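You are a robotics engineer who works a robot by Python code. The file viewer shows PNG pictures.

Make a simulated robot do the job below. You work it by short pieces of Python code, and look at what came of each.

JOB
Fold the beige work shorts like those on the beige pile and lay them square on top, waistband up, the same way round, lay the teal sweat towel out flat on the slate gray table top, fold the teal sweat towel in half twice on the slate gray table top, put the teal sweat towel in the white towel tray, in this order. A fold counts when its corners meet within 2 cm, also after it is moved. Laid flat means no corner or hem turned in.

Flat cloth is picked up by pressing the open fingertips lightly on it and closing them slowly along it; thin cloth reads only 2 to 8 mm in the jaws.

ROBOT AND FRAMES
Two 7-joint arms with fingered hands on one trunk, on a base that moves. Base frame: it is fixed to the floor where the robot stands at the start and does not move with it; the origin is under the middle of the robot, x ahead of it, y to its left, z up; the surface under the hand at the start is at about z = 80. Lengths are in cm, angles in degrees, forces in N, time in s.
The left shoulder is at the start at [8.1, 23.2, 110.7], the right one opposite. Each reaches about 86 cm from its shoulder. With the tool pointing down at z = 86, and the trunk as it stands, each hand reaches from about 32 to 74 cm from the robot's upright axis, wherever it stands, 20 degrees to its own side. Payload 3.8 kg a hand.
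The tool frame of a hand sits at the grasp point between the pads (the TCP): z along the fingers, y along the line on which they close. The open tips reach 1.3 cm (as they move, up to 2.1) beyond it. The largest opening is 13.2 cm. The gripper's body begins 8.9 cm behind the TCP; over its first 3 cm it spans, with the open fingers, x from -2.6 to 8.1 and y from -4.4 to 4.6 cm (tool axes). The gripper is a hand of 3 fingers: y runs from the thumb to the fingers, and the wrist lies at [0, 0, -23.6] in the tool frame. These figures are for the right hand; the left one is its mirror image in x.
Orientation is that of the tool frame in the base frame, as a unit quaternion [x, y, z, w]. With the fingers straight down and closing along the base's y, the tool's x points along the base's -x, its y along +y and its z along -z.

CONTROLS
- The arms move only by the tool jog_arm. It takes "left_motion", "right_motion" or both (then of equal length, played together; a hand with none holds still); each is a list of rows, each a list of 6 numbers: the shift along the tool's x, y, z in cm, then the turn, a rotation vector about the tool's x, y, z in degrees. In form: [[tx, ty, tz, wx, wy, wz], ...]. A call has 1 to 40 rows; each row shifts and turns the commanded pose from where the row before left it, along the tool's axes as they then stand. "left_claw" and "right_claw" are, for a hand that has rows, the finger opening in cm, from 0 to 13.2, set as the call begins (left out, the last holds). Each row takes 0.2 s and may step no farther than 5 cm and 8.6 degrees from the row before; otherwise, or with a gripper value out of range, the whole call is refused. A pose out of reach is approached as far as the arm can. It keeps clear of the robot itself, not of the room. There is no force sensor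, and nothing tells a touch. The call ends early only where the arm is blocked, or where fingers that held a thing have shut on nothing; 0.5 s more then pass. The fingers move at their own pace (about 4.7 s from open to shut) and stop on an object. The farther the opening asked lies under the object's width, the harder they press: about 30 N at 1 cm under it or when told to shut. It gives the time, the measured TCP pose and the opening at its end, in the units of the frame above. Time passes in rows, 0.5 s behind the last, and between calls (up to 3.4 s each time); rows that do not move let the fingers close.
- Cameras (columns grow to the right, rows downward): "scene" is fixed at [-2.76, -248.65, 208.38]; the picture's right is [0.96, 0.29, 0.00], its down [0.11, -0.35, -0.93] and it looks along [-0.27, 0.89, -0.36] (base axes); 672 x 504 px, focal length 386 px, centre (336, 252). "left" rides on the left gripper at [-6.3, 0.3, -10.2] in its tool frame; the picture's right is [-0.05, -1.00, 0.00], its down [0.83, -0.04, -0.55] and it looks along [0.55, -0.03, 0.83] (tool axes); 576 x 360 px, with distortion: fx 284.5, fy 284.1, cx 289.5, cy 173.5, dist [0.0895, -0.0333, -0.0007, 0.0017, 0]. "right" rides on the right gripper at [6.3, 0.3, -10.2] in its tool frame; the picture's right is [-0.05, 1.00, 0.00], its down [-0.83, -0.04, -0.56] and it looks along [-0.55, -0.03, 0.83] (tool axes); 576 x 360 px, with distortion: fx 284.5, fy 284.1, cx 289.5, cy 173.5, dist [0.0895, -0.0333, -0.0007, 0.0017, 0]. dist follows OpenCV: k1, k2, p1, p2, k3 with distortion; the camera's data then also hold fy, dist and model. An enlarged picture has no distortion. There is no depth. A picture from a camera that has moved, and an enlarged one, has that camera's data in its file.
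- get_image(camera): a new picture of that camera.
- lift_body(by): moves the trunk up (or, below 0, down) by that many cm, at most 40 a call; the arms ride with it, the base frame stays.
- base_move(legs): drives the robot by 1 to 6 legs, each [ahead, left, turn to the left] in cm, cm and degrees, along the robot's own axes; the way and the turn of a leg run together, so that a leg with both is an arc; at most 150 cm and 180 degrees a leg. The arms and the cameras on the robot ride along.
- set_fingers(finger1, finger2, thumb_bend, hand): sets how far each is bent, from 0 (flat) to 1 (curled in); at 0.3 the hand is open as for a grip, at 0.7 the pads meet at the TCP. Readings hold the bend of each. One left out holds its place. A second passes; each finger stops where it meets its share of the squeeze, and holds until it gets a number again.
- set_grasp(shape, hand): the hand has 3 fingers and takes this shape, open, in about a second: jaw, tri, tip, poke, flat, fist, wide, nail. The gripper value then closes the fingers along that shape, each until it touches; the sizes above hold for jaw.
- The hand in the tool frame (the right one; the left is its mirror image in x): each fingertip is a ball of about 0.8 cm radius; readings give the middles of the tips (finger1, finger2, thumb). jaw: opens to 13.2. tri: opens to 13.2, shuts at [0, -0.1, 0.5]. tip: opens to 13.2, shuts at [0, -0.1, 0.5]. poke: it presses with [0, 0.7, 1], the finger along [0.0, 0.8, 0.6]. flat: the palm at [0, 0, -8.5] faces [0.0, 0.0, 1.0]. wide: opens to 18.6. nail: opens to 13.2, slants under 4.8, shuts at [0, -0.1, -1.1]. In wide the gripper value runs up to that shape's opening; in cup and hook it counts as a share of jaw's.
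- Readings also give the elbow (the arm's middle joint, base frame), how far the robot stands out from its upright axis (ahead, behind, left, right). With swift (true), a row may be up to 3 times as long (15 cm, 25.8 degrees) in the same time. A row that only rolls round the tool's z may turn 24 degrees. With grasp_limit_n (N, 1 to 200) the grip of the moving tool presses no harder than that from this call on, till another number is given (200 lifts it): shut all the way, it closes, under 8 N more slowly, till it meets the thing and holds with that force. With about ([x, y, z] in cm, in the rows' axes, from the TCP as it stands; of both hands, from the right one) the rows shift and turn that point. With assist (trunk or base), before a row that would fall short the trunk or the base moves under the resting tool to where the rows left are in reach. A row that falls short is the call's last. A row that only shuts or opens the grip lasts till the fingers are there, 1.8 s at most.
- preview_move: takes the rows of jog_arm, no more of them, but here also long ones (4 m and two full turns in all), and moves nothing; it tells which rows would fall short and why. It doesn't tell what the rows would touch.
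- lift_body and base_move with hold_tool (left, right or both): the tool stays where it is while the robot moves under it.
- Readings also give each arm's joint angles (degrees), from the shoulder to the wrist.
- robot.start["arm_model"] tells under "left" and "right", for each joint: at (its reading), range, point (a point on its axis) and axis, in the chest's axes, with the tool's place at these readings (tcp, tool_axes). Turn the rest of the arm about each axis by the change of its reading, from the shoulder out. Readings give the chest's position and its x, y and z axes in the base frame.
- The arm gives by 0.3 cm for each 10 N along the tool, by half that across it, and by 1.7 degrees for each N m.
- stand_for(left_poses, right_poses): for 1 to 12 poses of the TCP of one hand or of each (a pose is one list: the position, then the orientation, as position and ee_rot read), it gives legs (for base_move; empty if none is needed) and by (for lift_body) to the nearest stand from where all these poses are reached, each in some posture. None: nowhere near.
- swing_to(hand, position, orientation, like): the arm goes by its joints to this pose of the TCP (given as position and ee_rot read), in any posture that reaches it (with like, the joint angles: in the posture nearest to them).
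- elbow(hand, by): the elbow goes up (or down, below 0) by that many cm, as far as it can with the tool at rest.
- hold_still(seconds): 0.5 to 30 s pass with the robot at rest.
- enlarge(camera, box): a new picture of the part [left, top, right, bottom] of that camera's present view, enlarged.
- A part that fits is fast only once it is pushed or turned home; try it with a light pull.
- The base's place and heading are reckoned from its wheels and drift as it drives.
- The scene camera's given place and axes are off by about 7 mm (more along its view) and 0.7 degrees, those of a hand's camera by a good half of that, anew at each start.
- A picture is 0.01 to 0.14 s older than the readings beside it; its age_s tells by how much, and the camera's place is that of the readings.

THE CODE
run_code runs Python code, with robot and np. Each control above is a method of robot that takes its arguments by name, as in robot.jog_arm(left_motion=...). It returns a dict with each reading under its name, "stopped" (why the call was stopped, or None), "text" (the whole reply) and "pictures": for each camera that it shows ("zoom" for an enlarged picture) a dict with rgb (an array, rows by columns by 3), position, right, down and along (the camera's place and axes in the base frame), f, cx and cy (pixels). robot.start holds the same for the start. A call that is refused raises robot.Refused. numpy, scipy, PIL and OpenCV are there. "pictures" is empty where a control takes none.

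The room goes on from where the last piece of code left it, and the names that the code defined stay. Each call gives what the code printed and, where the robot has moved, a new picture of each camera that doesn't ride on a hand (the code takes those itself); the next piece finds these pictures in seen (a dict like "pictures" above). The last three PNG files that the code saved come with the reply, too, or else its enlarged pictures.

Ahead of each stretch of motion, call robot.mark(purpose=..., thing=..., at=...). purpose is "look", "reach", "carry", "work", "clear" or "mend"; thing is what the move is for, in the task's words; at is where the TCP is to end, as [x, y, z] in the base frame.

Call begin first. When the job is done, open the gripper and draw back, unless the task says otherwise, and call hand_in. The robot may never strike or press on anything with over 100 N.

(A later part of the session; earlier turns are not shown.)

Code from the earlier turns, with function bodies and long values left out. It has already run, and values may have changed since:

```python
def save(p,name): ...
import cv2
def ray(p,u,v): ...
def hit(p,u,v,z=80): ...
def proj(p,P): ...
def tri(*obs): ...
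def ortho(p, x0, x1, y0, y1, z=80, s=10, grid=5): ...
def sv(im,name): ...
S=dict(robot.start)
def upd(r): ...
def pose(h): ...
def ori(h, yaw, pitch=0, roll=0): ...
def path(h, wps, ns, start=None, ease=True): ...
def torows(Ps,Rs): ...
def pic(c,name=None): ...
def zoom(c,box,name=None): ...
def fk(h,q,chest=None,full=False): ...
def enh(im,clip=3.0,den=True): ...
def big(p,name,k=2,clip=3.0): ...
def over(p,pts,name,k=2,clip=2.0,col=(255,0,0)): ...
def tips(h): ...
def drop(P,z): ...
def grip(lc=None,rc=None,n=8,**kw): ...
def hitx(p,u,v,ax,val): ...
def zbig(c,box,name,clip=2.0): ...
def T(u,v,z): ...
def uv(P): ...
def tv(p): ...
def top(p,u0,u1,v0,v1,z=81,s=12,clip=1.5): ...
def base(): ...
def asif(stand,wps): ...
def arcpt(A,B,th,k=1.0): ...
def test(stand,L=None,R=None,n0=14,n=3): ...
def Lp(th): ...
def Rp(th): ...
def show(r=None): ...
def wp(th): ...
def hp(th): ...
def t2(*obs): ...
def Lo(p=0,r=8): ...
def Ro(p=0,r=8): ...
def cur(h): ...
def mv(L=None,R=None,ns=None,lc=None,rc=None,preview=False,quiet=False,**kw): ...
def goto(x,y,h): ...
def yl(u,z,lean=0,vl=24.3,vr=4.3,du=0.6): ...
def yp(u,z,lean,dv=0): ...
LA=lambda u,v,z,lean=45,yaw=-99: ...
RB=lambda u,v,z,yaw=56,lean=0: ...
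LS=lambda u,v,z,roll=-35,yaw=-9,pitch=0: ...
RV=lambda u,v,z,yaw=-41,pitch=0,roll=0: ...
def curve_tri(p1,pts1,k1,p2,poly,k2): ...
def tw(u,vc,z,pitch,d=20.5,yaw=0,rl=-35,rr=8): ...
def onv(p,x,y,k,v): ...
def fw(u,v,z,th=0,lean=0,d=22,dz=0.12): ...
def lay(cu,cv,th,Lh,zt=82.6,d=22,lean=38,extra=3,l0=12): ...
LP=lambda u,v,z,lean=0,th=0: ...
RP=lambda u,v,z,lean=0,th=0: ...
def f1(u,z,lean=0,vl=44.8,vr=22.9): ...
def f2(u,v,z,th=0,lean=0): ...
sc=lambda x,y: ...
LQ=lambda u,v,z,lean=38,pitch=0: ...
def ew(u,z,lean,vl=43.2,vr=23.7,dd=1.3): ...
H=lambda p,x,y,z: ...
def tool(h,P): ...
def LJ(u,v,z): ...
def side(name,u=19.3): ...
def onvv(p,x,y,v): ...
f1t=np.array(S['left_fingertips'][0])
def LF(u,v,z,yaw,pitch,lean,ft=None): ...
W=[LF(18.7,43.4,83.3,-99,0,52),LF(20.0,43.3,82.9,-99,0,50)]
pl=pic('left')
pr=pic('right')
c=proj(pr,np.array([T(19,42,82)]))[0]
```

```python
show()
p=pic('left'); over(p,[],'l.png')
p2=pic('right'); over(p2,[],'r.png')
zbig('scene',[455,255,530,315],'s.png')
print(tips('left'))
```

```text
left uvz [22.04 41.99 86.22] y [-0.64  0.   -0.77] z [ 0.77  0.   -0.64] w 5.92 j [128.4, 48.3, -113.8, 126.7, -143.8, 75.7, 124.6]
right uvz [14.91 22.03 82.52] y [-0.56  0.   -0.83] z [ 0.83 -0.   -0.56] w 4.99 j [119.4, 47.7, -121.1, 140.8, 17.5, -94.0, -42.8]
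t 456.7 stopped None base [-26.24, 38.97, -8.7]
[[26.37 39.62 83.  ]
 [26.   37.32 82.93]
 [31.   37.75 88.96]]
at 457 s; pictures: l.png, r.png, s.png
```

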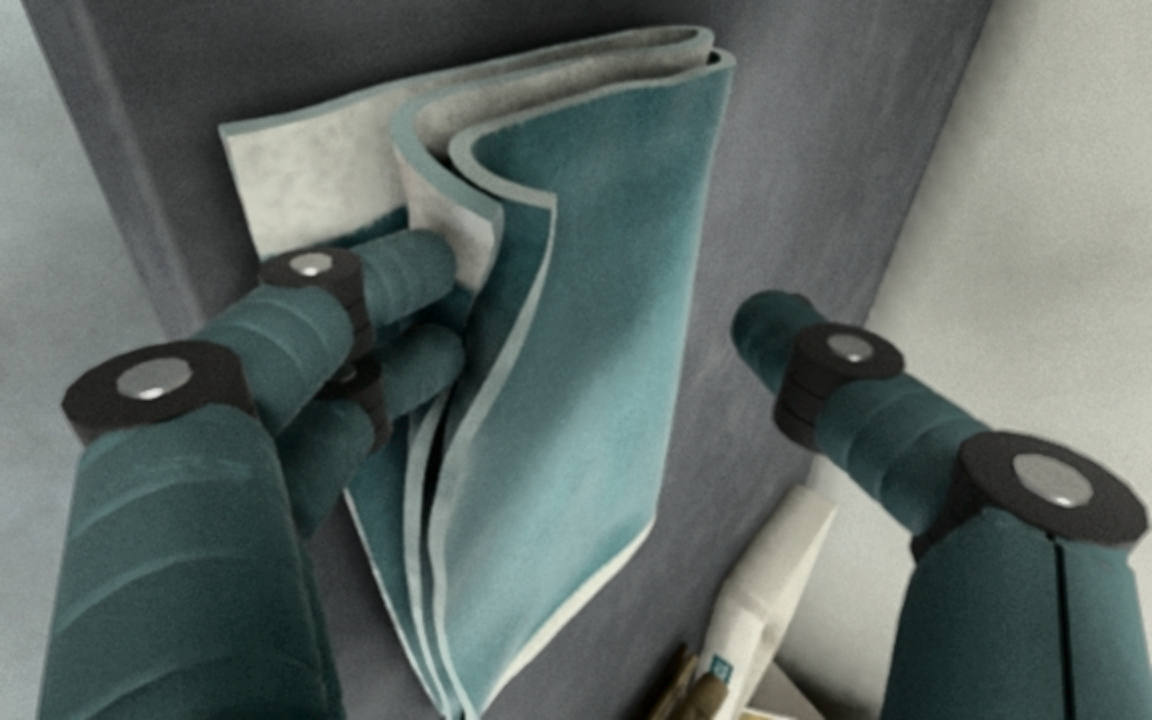

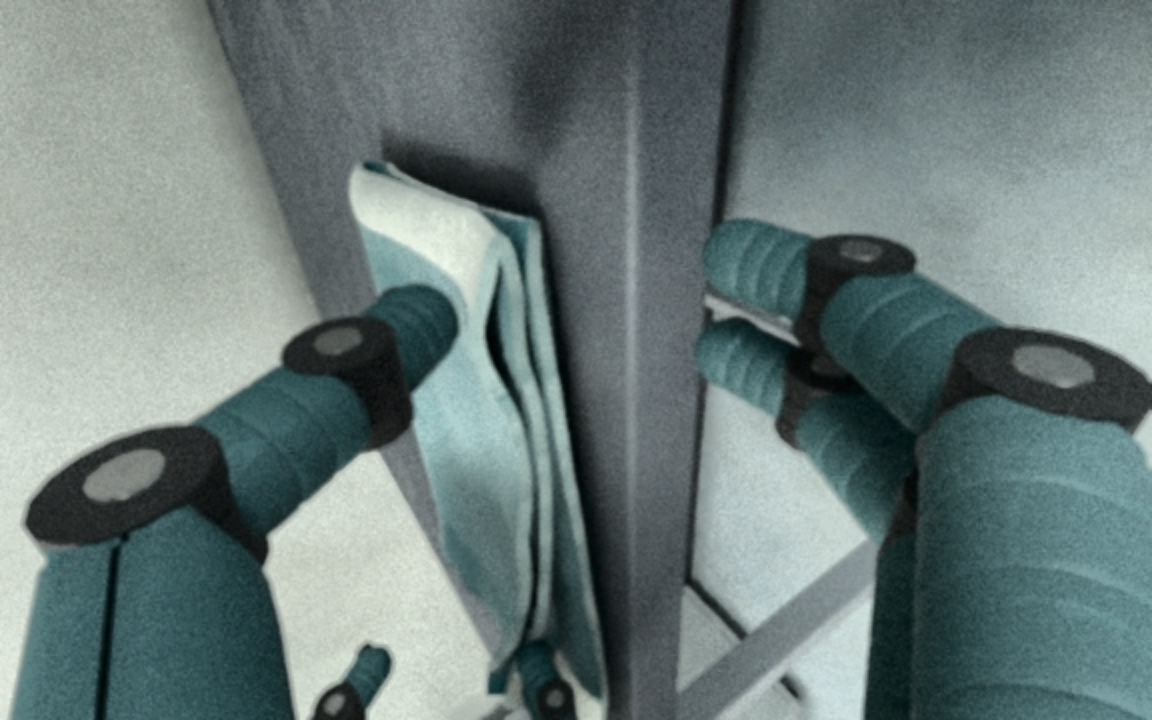

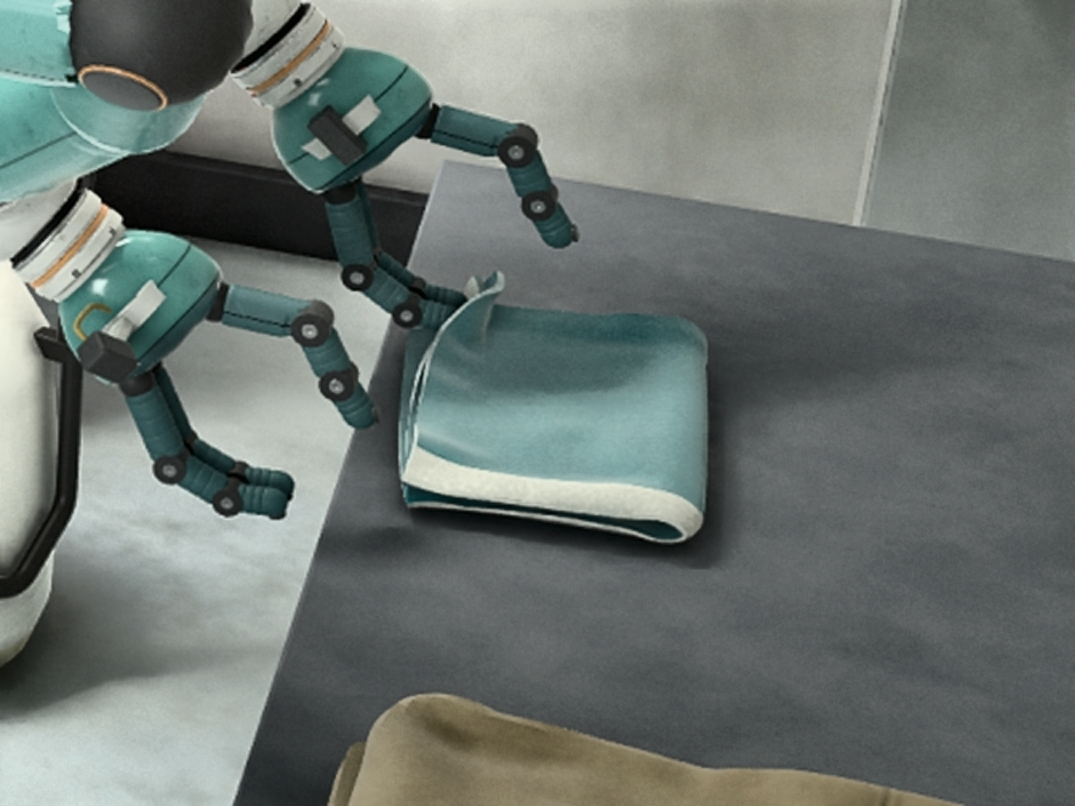

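```python
pl=pic('left')
zs=zoom('scene',[478,266,498,286])
im=cv2.resize(enh(zs['rgb'],2,False),None,fx=1.6,fy=1.6,interpolation=cv2.INTER_CUBIC)
tp=tips('left'); print([np.round(uv(t),2) for t in tp])
q=proj(zs,tp)*1.6; print(q, im.shape)
sv(im,'s.png')
print(proj(pl,tp)*2)
# rays of left cam for corners
for nm,(x,y) in dict(L3=(497,207),L4=(552,197),L3m=(478,300),L4m=(530,300),L3i=(462,345),L4i=(505,360)).items():
    print(nm,[np.round(onv(pl,x,y,2,v),2) for v in ((45.3,44.8,44.3) if len(nm)==2 else (43.3,42.3,41.3))])
zl=zoom('left',[170,70,300,220]); sv(cv2.resize(enh(zl['rgb'],2,False),None,fx=2,fy=2,interpolation=cv2.INTER_CUBIC),'l.png')
```

```text
[array([20.  , 43.19, 83.  ]), array([19.98, 40.86, 82.93]), array([24.86, 42.04, 88.96])]
[[404.31 472.37]
 [394.25 504.64]
 [602.56 333.69]] (806, 1075, 3)
[[397.21 255.27]
 [408.28 349.82]
 [763.46 322.05]]
L3 [array([19.47, 45.3 , 86.55]), array([20.39, 44.8 , 85.55]), array([21.31, 44.3 , 84.55])]
L4 [array([20.37, 45.3 , 86.8 ]), array([21.45, 44.8 , 85.84]), array([22.52, 44.3 , 84.88])]
L3m [array([19.77, 43.3 , 85.65]), array([20.93, 42.3 , 84.28]), array([22.09, 41.3 , 82.9 ])]
L4m [array([20.42, 43.3 , 86.29]), array([21.71, 42.3 , 85.05]), array([23. , 41.3, 83.8])]
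L3i [array([18.65, 43.3 , 86.54]), array([19.59, 42.3 , 85.35]), array([20.52, 41.3 , 84.15])]
L4i [array([18.83, 43.3 , 87.31]), array([19.8 , 42.3 , 86.27]), array([20.77, 41.3 , 85.23])]
at 457 s; pictures: s.png, l.png
```

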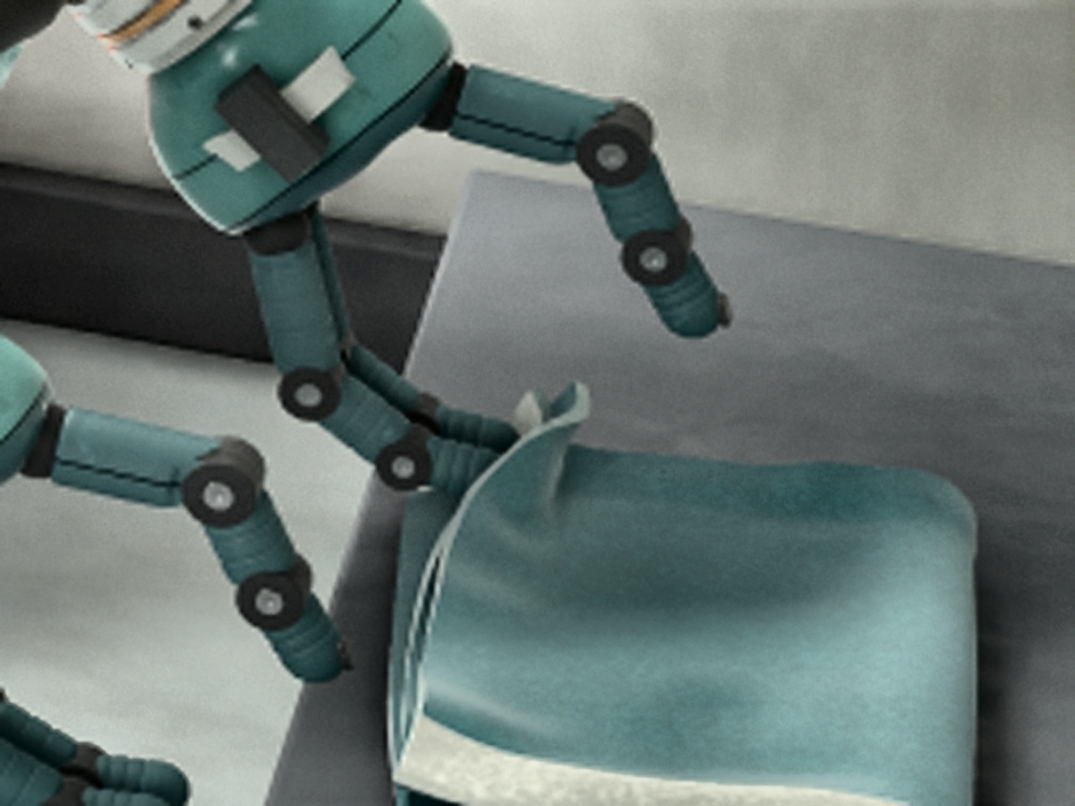

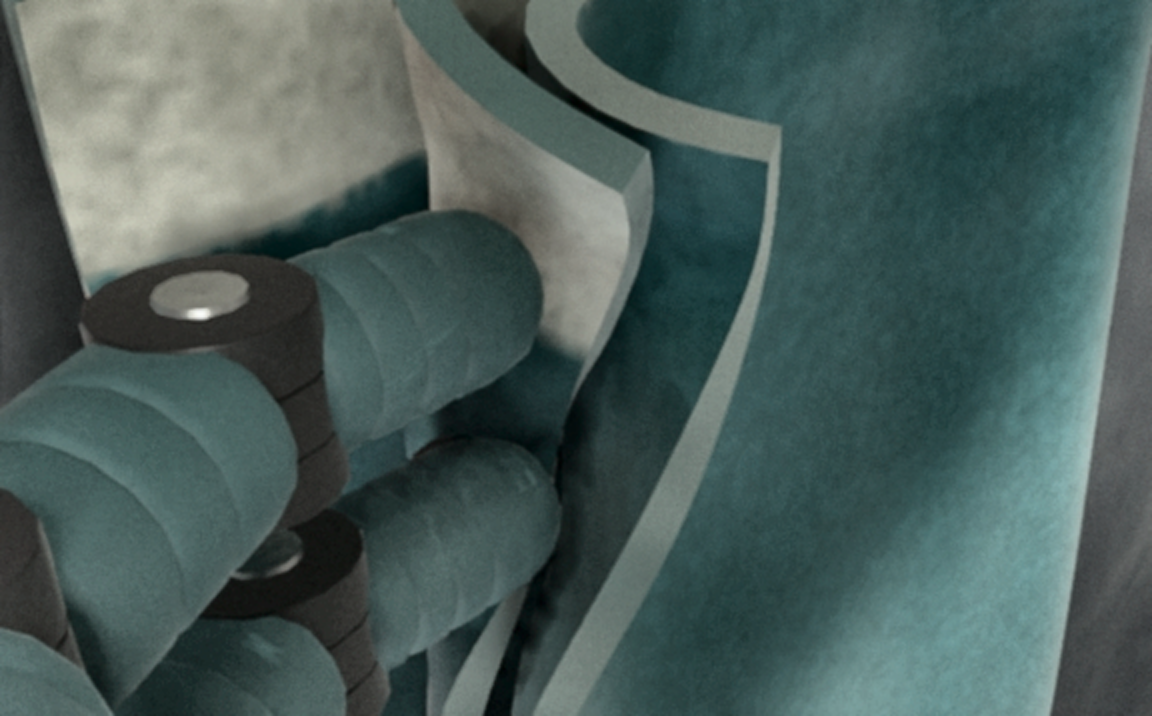

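```python
robot.mark(purpose='mend',thing='teal sweat towel',at=list(T(22.0,43.1,85.2)))
mv(L=[LP(22.0,43.1,85.25,50)],ns=[4])
pl=pic('left'); over(pl,[],'l.png')
zs=zoom('scene',[478,266,498,286]); sv(cv2.resize(enh(zs['rgb'],2,False),None,fx=1.6,fy=1.6,interpolation=cv2.INTER_CUBIC),'s.png')
print([np.round(uv(t),2) for t in tips('left')])
```

```text
left uvz [21.98 42.97 85.35] y [-0.64  0.   -0.77] z [ 0.77  0.   -0.64] w 5.92 j [127.1, 49.5, -114.7, 127.3, -146.0, 75.5, 124.9]
right uvz [14.9  22.03 82.51] y [-0.56  0.   -0.83] z [ 0.83 -0.   -0.56] w 4.99 j [119.4, 47.7, -121.1, 140.8, 17.5, -94.0, -42.8]
t 457.8 stopped None base [-26.24, 38.97, -8.7]
[array([19.94, 44.17, 82.13]), array([19.92, 41.84, 82.06]), array([24.8 , 43.03, 88.09])]
at 458 s; pictures: scene, l.png, s.png
```

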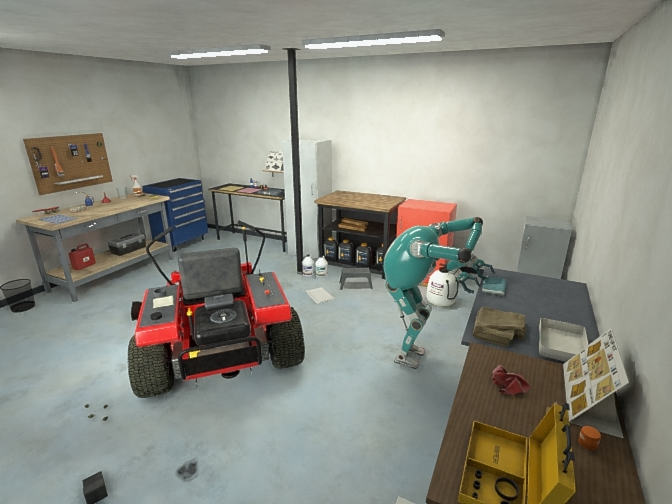

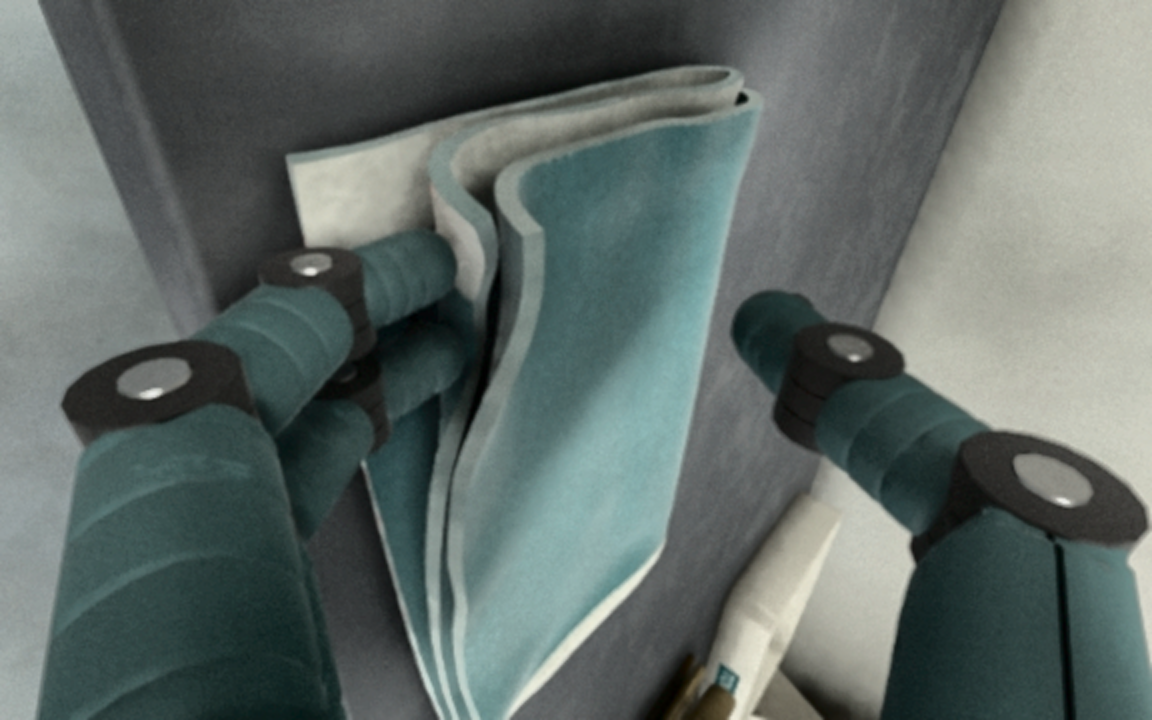

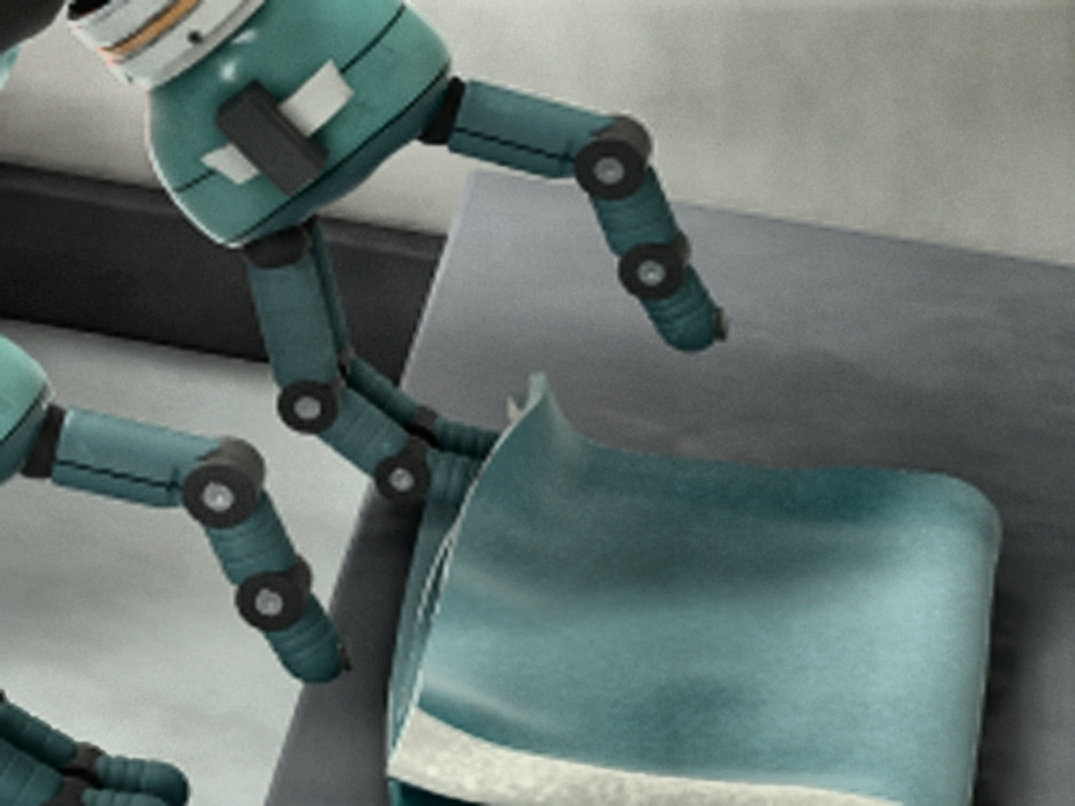

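```python
def onu(p,x,y,k,u):
    o,d=ray(p,x/k,y/k); U_=T(1,0,0)-T(0,0,0); t=(u-uv(o)[0])/(d@U_); return uv(o+t*d)
for nm,(x,y) in dict(L3=(497,235),L4=(540,230),L3m=(487,310),L4m=(527,320),L3i=(476,370),L4i=(500,380)).items():
    print(nm,[np.round(onu(pl,x-14,y,2,u),2) for u in ((19.8,20.3,20.8) if '3' in nm else (20.5,21.0,21.5))])
print(H(pl,288-14,157,81.0))
zl=zoom('left',[170,70,300,220]); sv(cv2.resize(enh(zl['rgb'],2,False),None,fx=2,fy=2,interpolation=cv2.INTER_CUBIC),'l.png')
pr=pic('right'); c=proj(pr,np.array([T(20,43,83)]))[0]; print(c)
zr=zoom('right',[c[0]-45,min(c[1]-30,300),c[0]+45,min(c[1]+30,360)]); sv(cv2.resize(enh(zr['rgb'],2,False),None,fx=2,fy=2,interpolation=cv2.INTER_CUBIC),'r.png')
```

```text
L3 [array([19.8 , 45.54, 84.95]), array([20.3 , 45.22, 84.37]), array([20.8, 44.9, 83.8])]
L4 [array([20.5 , 45.52, 85.23]), array([21.  , 45.23, 84.74]), array([21.5 , 44.94, 84.25])]
L3m [array([19.8 , 43.98, 84.57]), array([20.3 , 43.53, 83.96]), array([20.8 , 43.08, 83.36])]
L4m [array([20.5 , 43.6 , 84.88]), array([21.  , 43.17, 84.36]), array([21.5 , 42.73, 83.84])]
L3i [array([19.8 , 42.4 , 84.11]), array([20.3 , 41.81, 83.47]), array([20.8 , 41.22, 82.82])]
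L4i [array([20.5 , 41.71, 84.01]), array([21.  , 41.13, 83.42]), array([21.5 , 40.55, 82.84])]
[18.59 46.09 81.  ]
[266.99 335.81]
at 458 s; pictures: l.png, r.png
```

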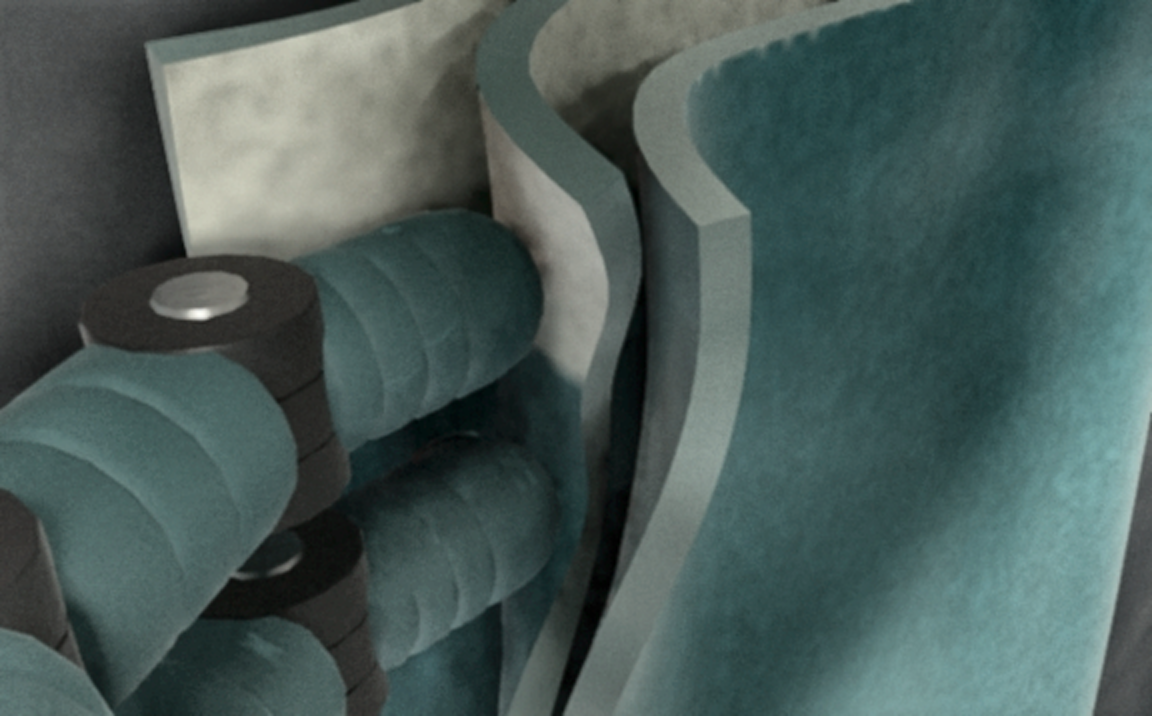

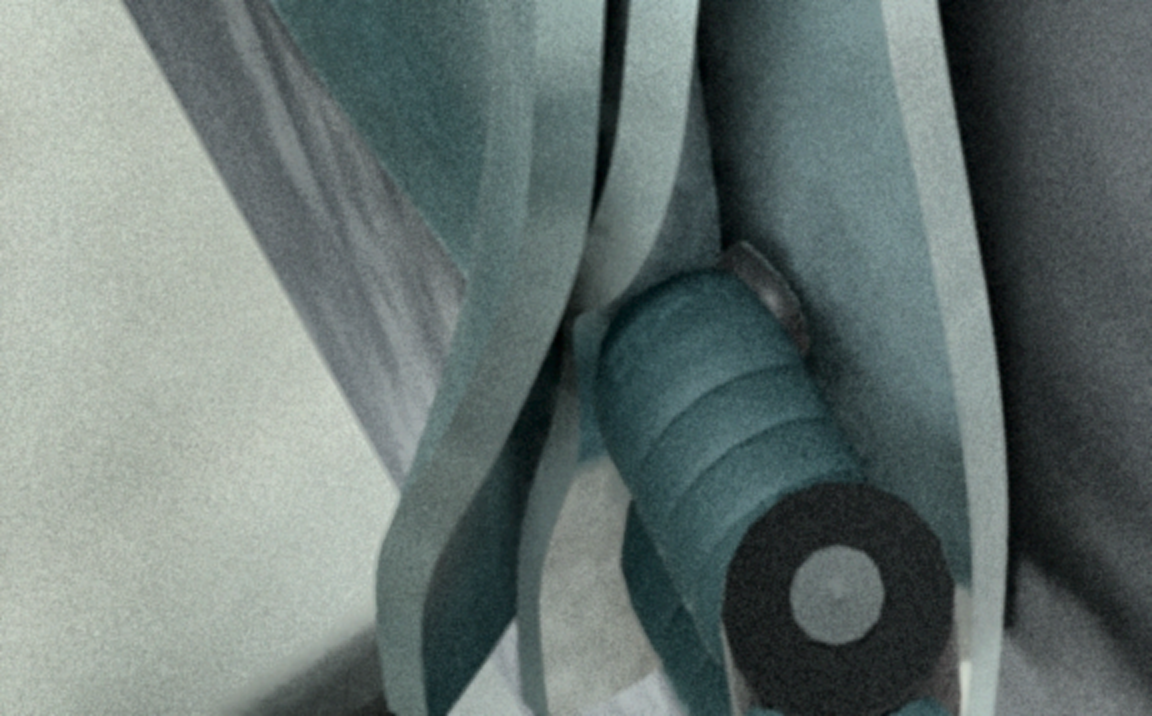

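```python
mv(L=[LP(22.8,43.0,87.0,50),LP(23.3,43.0,87.3,50),LP(23.1,43.0,85.5,50)],ns=[3,1,4])
pl=pic('left'); over(pl,[],'l.png')
zs=zoom('scene',[478,266,498,286]); sv(cv2.resize(enh(zs['rgb'],2,False),None,fx=1.6,fy=1.6,interpolation=cv2.INTER_CUBIC),'s.png')
print([np.round(uv(t),2) for t in tips('left')])
pr=pic('right'); c=proj(pr,np.array([T(21,43,83)]))[0]; print(c)
zr=zoom('right',[c[0]-45,min(c[1]-30,300),c[0]+45,min(c[1]+30,360)]); sv(cv2.resize(enh(zr['rgb'],2,False),None,fx=2,fy=2,interpolation=cv2.INTER_CUBIC),'r.png')
```

```text
left uvz [23.07 42.95 85.6 ] y [-0.64  0.   -0.77] z [ 0.77  0.   -0.64] w 5.92 j [127.5, 49.8, -114.6, 125.4, -145.3, 73.7, 123.4]
right uvz [14.9  22.03 82.52] y [-0.56  0.   -0.83] z [ 0.83 -0.   -0.56] w 4.99 j [119.4, 47.7, -121.1, 140.9, 17.5, -94.0, -42.8]
t 459.9 stopped None base [-26.24, 38.96, -8.7]
[array([21.03, 44.15, 82.38]), array([21.02, 41.82, 82.31]), array([25.89, 43.  , 88.34])]
[261.9  326.77]
at 460 s; pictures: scene, l.png, s.png, r.png
```

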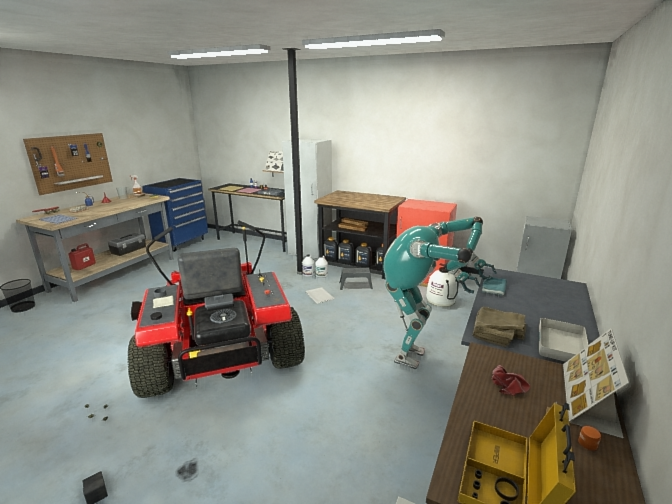

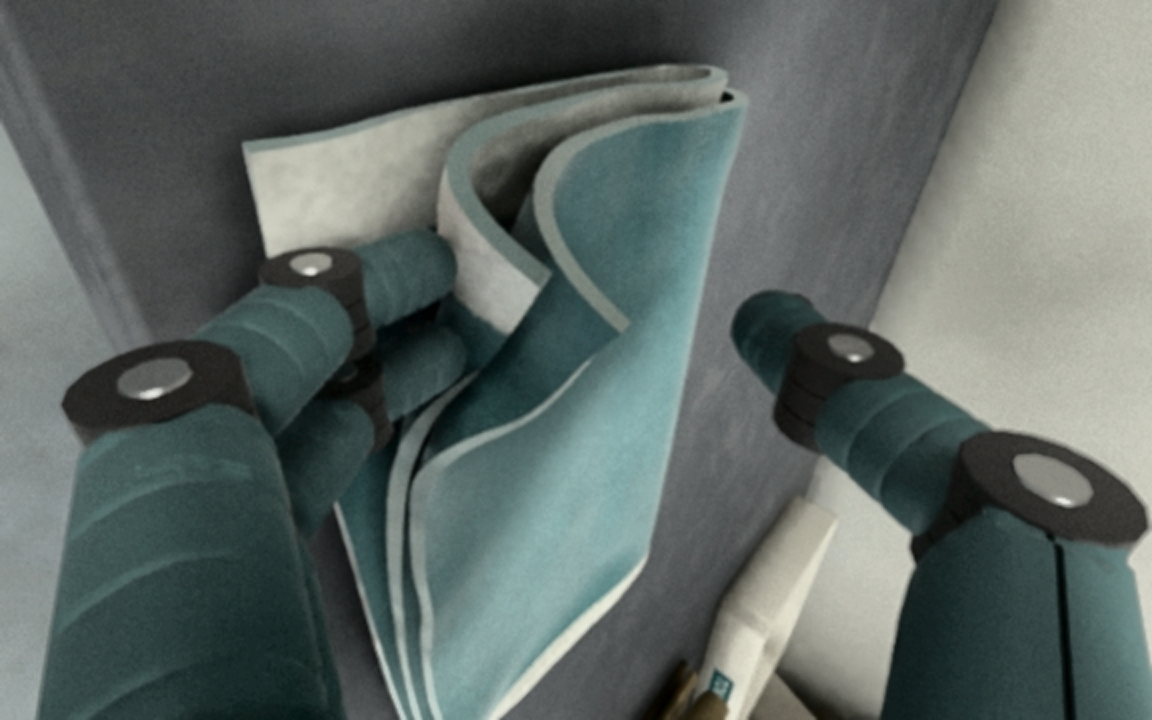

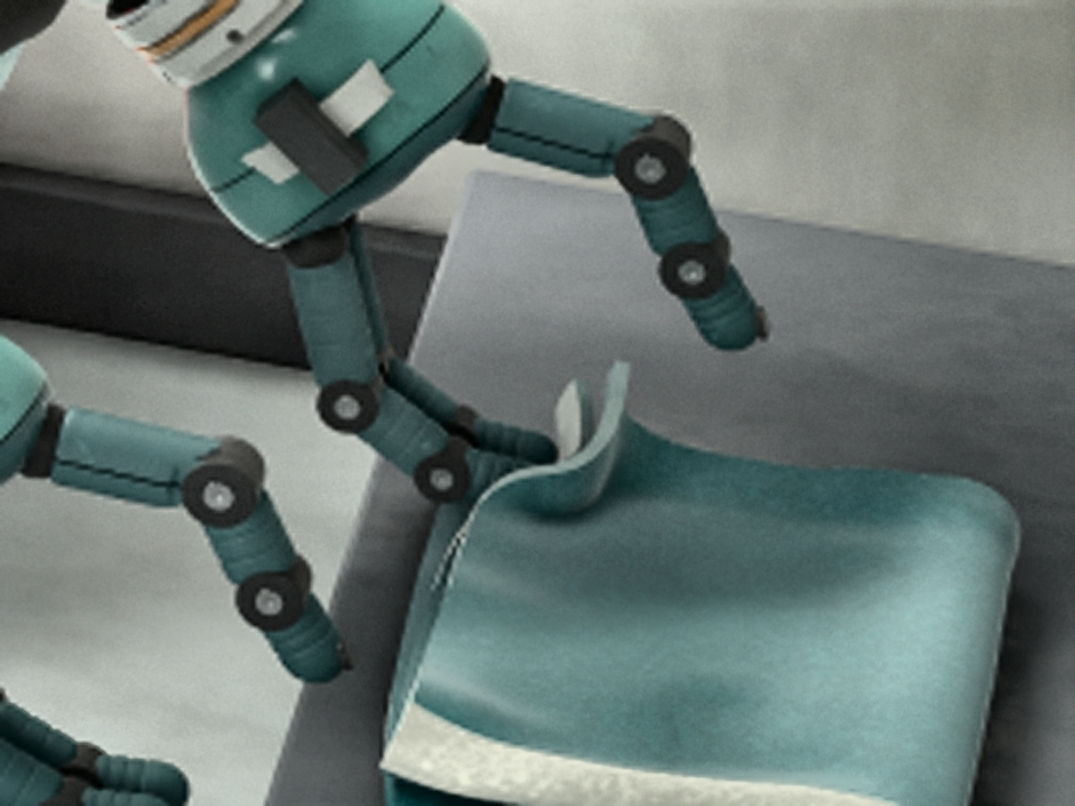

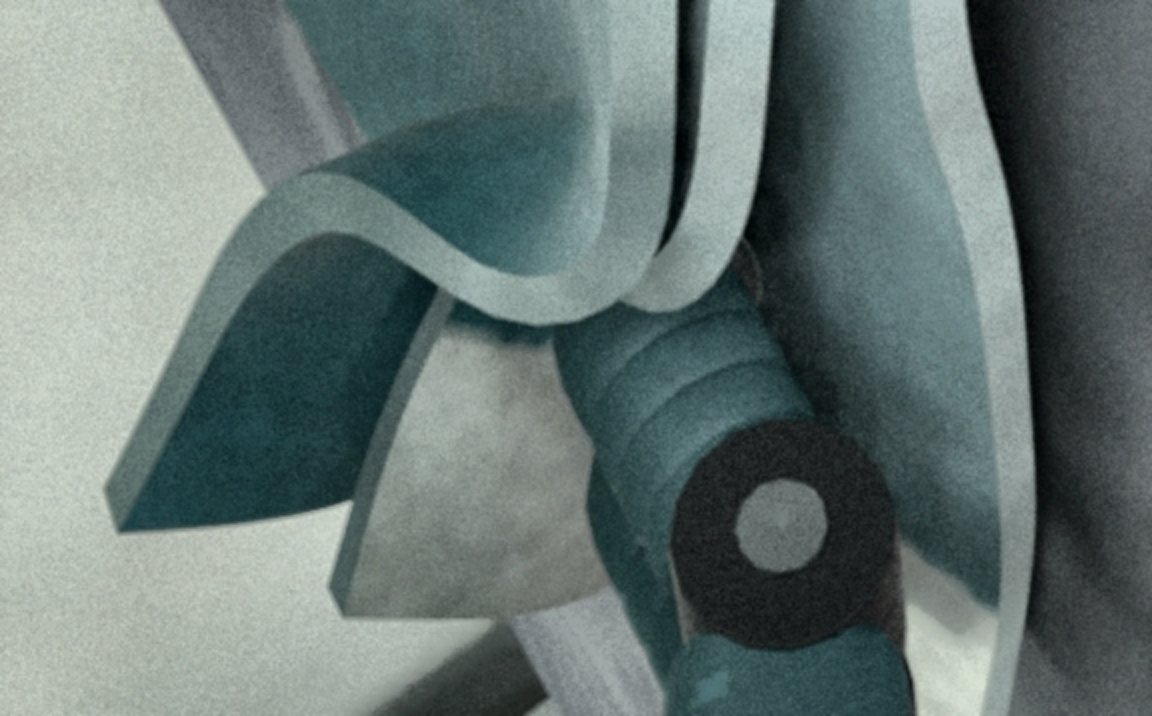

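```python
print(f1t)
P0,R0=pose('left'); ft=R0.inv().apply(tips('left')[0]-P0); print(ft)
def LT(u,v,z,th,lean,ft=ft,pitch=0): return LF(u,v,z,-99+th,pitch,lean,ft)
for th in (-20,-35):
    w=LT(20.8,44.2,82.3,th,50); print(np.round(uv(w[0]),2)); mv(L=[w],ns=[6],preview=True)
print([ (j['range']) for j in robot.start['arm_model']['left']['joints']] if 'joints' in robot.start['arm_model']['left'] else robot.start['arm_model']['left'].keys())
```

```text
[-1.19  3.78  0.51]
[-1.19  3.78  0.51]
[22.3  42.38 85.52]
PREVIEW max step 0.22 turn 3.33
every row is in reach
[21.78 42.05 85.52]
PREVIEW max step 0.35 turn 5.83
every row is in reach
dict_keys(['at', 'range', 'point', 'axis', 'slides', 'tcp', 'tool_axes'])
at 460 s; pictures: scene
```

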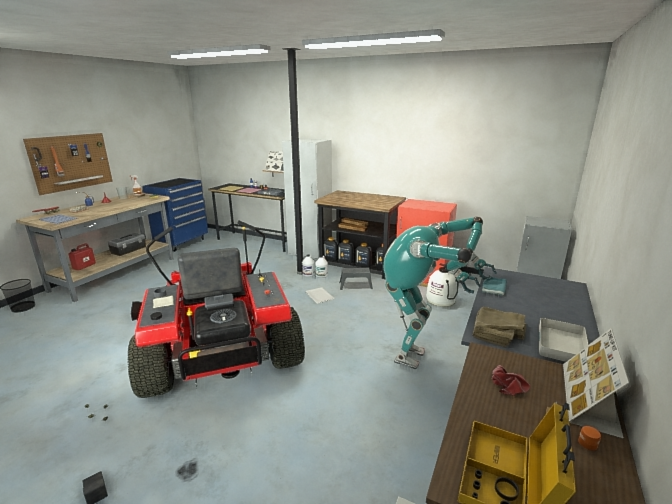

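```python
mv(L=[LT(21.0,44.3,82.3,-35,50,pitch=-4)],ns=[7])
def look3(u=21,v=43.5,z=83):
    global pl,pr,zs
    pl=pic('left'); over(pl,[],'l.png')
    zs=zoom('scene',[478,266,498,286]); sv(cv2.resize(enh(zs['rgb'],2,False),None,fx=1.6,fy=1.6,interpolation=cv2.INTER_CUBIC),'s.png')
    print([np.round(uv(t),2) for t in tips('left')])
    pr=pic('right'); c=proj(pr,np.array([T(u,v,z)]))[0]
    zr=zoom('right',[c[0]-45,min(c[1]-30,300),c[0]+45,min(c[1]+30,360)]); sv(cv2.resize(enh(zr['rgb'],2,False),None,fx=2,fy=2,interpolation=cv2.INTER_CUBIC),'r.png')
look3()
```

```text
left uvz [21.85 41.9  85.6 ] y [-0.49  0.41 -0.77] z [ 0.65 -0.41 -0.64] w 5.92 j [121.9, 66.9, -113.8, 128.6, -161.0, 43.4, 93.0]
right uvz [14.91 22.03 82.54] y [-0.56  0.   -0.83] z [ 0.83 -0.   -0.56] w 4.99 j [119.6, 47.9, -121.0, 141.0, 17.6, -94.0, -42.8]
t 461.7 stopped None base [-26.23, 38.97, -8.7]
[array([21.01, 44.22, 82.46]), array([19.66, 42.33, 82.23]), array([24.07, 40.18, 88.35])]
at 462 s; pictures: scene, l.png, s.png, r.png
```

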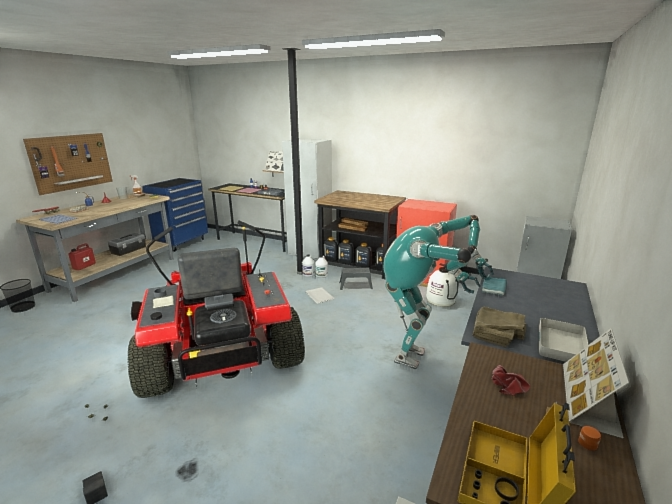

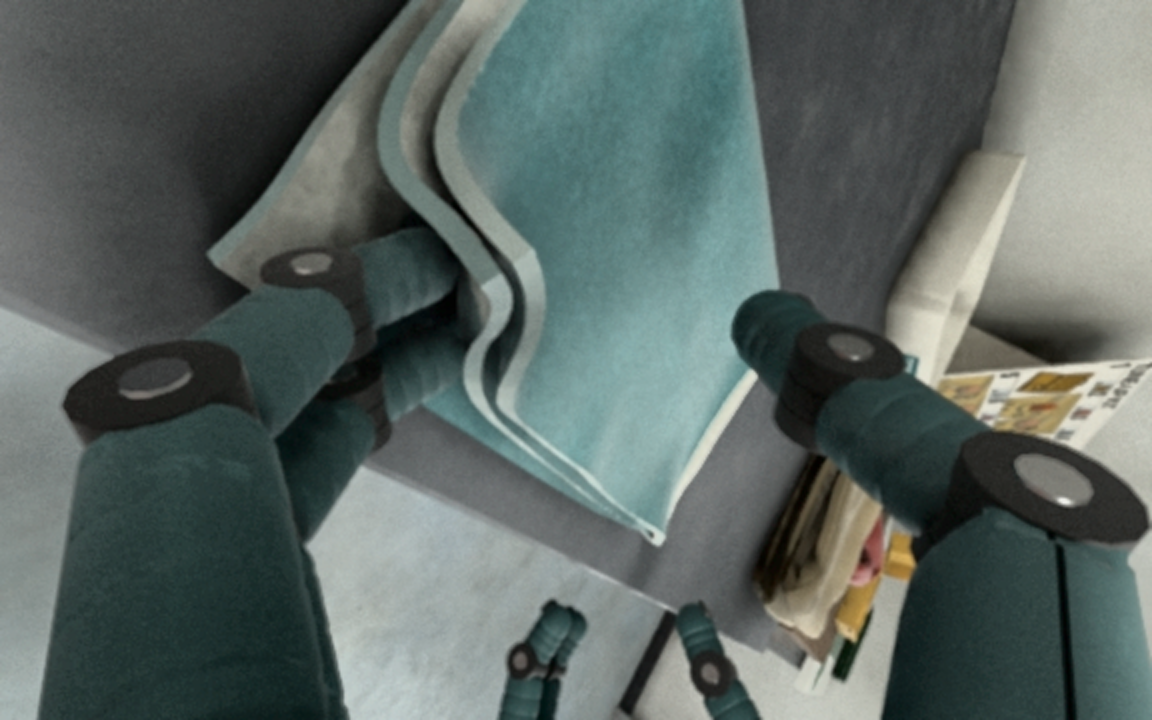

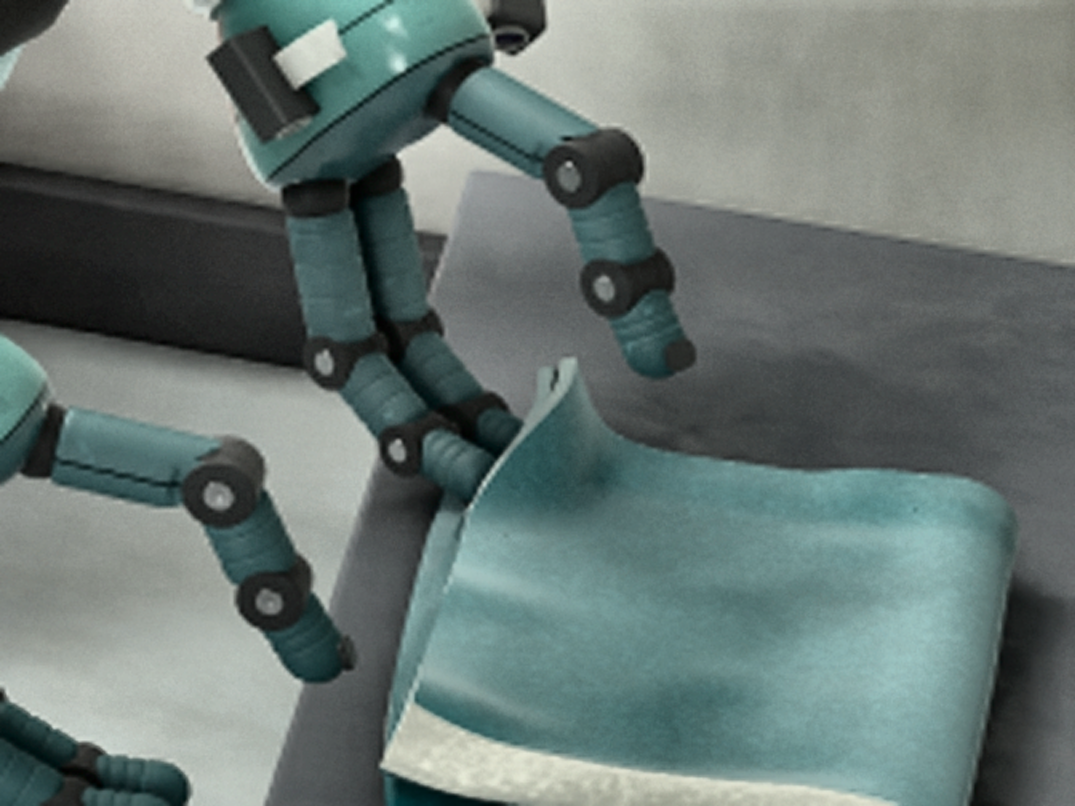

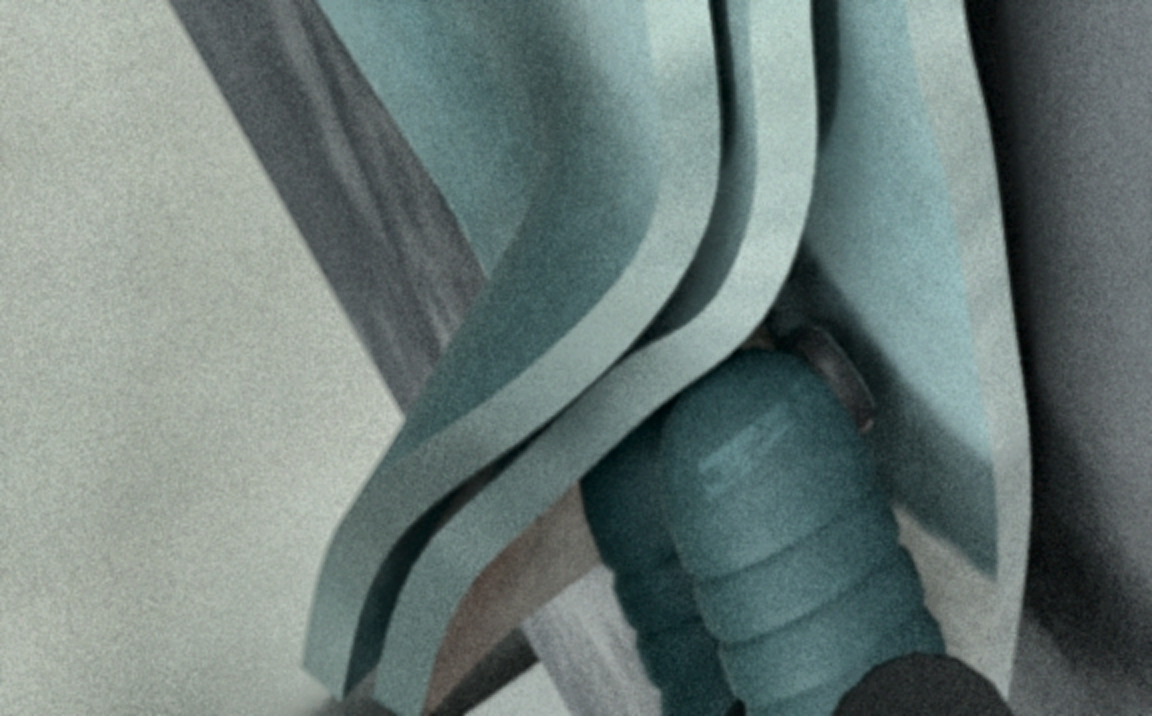

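```python
ftc=np.array([-1.19,0.82+0.45,0.5])
fth=np.array([-1.19,0.82+1.9,0.5])
robot.mark(purpose='mend',thing='teal sweat towel',at=list(LT(21.4,44.75,82.6,-35,50,ftc,pitch=-4)[0]))
mv(L=[LT(21.35,44.7,82.45,-35,50,fth,pitch=-4),LT(21.4,44.75,82.6,-35,50,ftc,pitch=-4),(None,None)],ns=[4,5,2],lc=0)
look3()
```

```text
left uvz [20.98 43.39 83.94] y [-0.5   0.41 -0.77] z [ 0.65 -0.4  -0.64] w 0.0 j [109.8, 70.9, -103.1, 130.2, -160.9, 45.8, 84.9]
right uvz [14.9  22.02 82.51] y [-0.56  0.   -0.83] z [ 0.83 -0.   -0.56] w 4.99 j [119.8, 47.9, -121.0, 141.1, 17.8, -94.1, -42.9]
t 464.4 stopped None base [-26.24, 38.96, -8.7]
[array([21.68, 44.48, 83.06]), array([20.42, 42.51, 82.75]), array([21.88, 42.71, 84.4 ])]
at 465 s; pictures: scene, l.png, s.png, r.png
```

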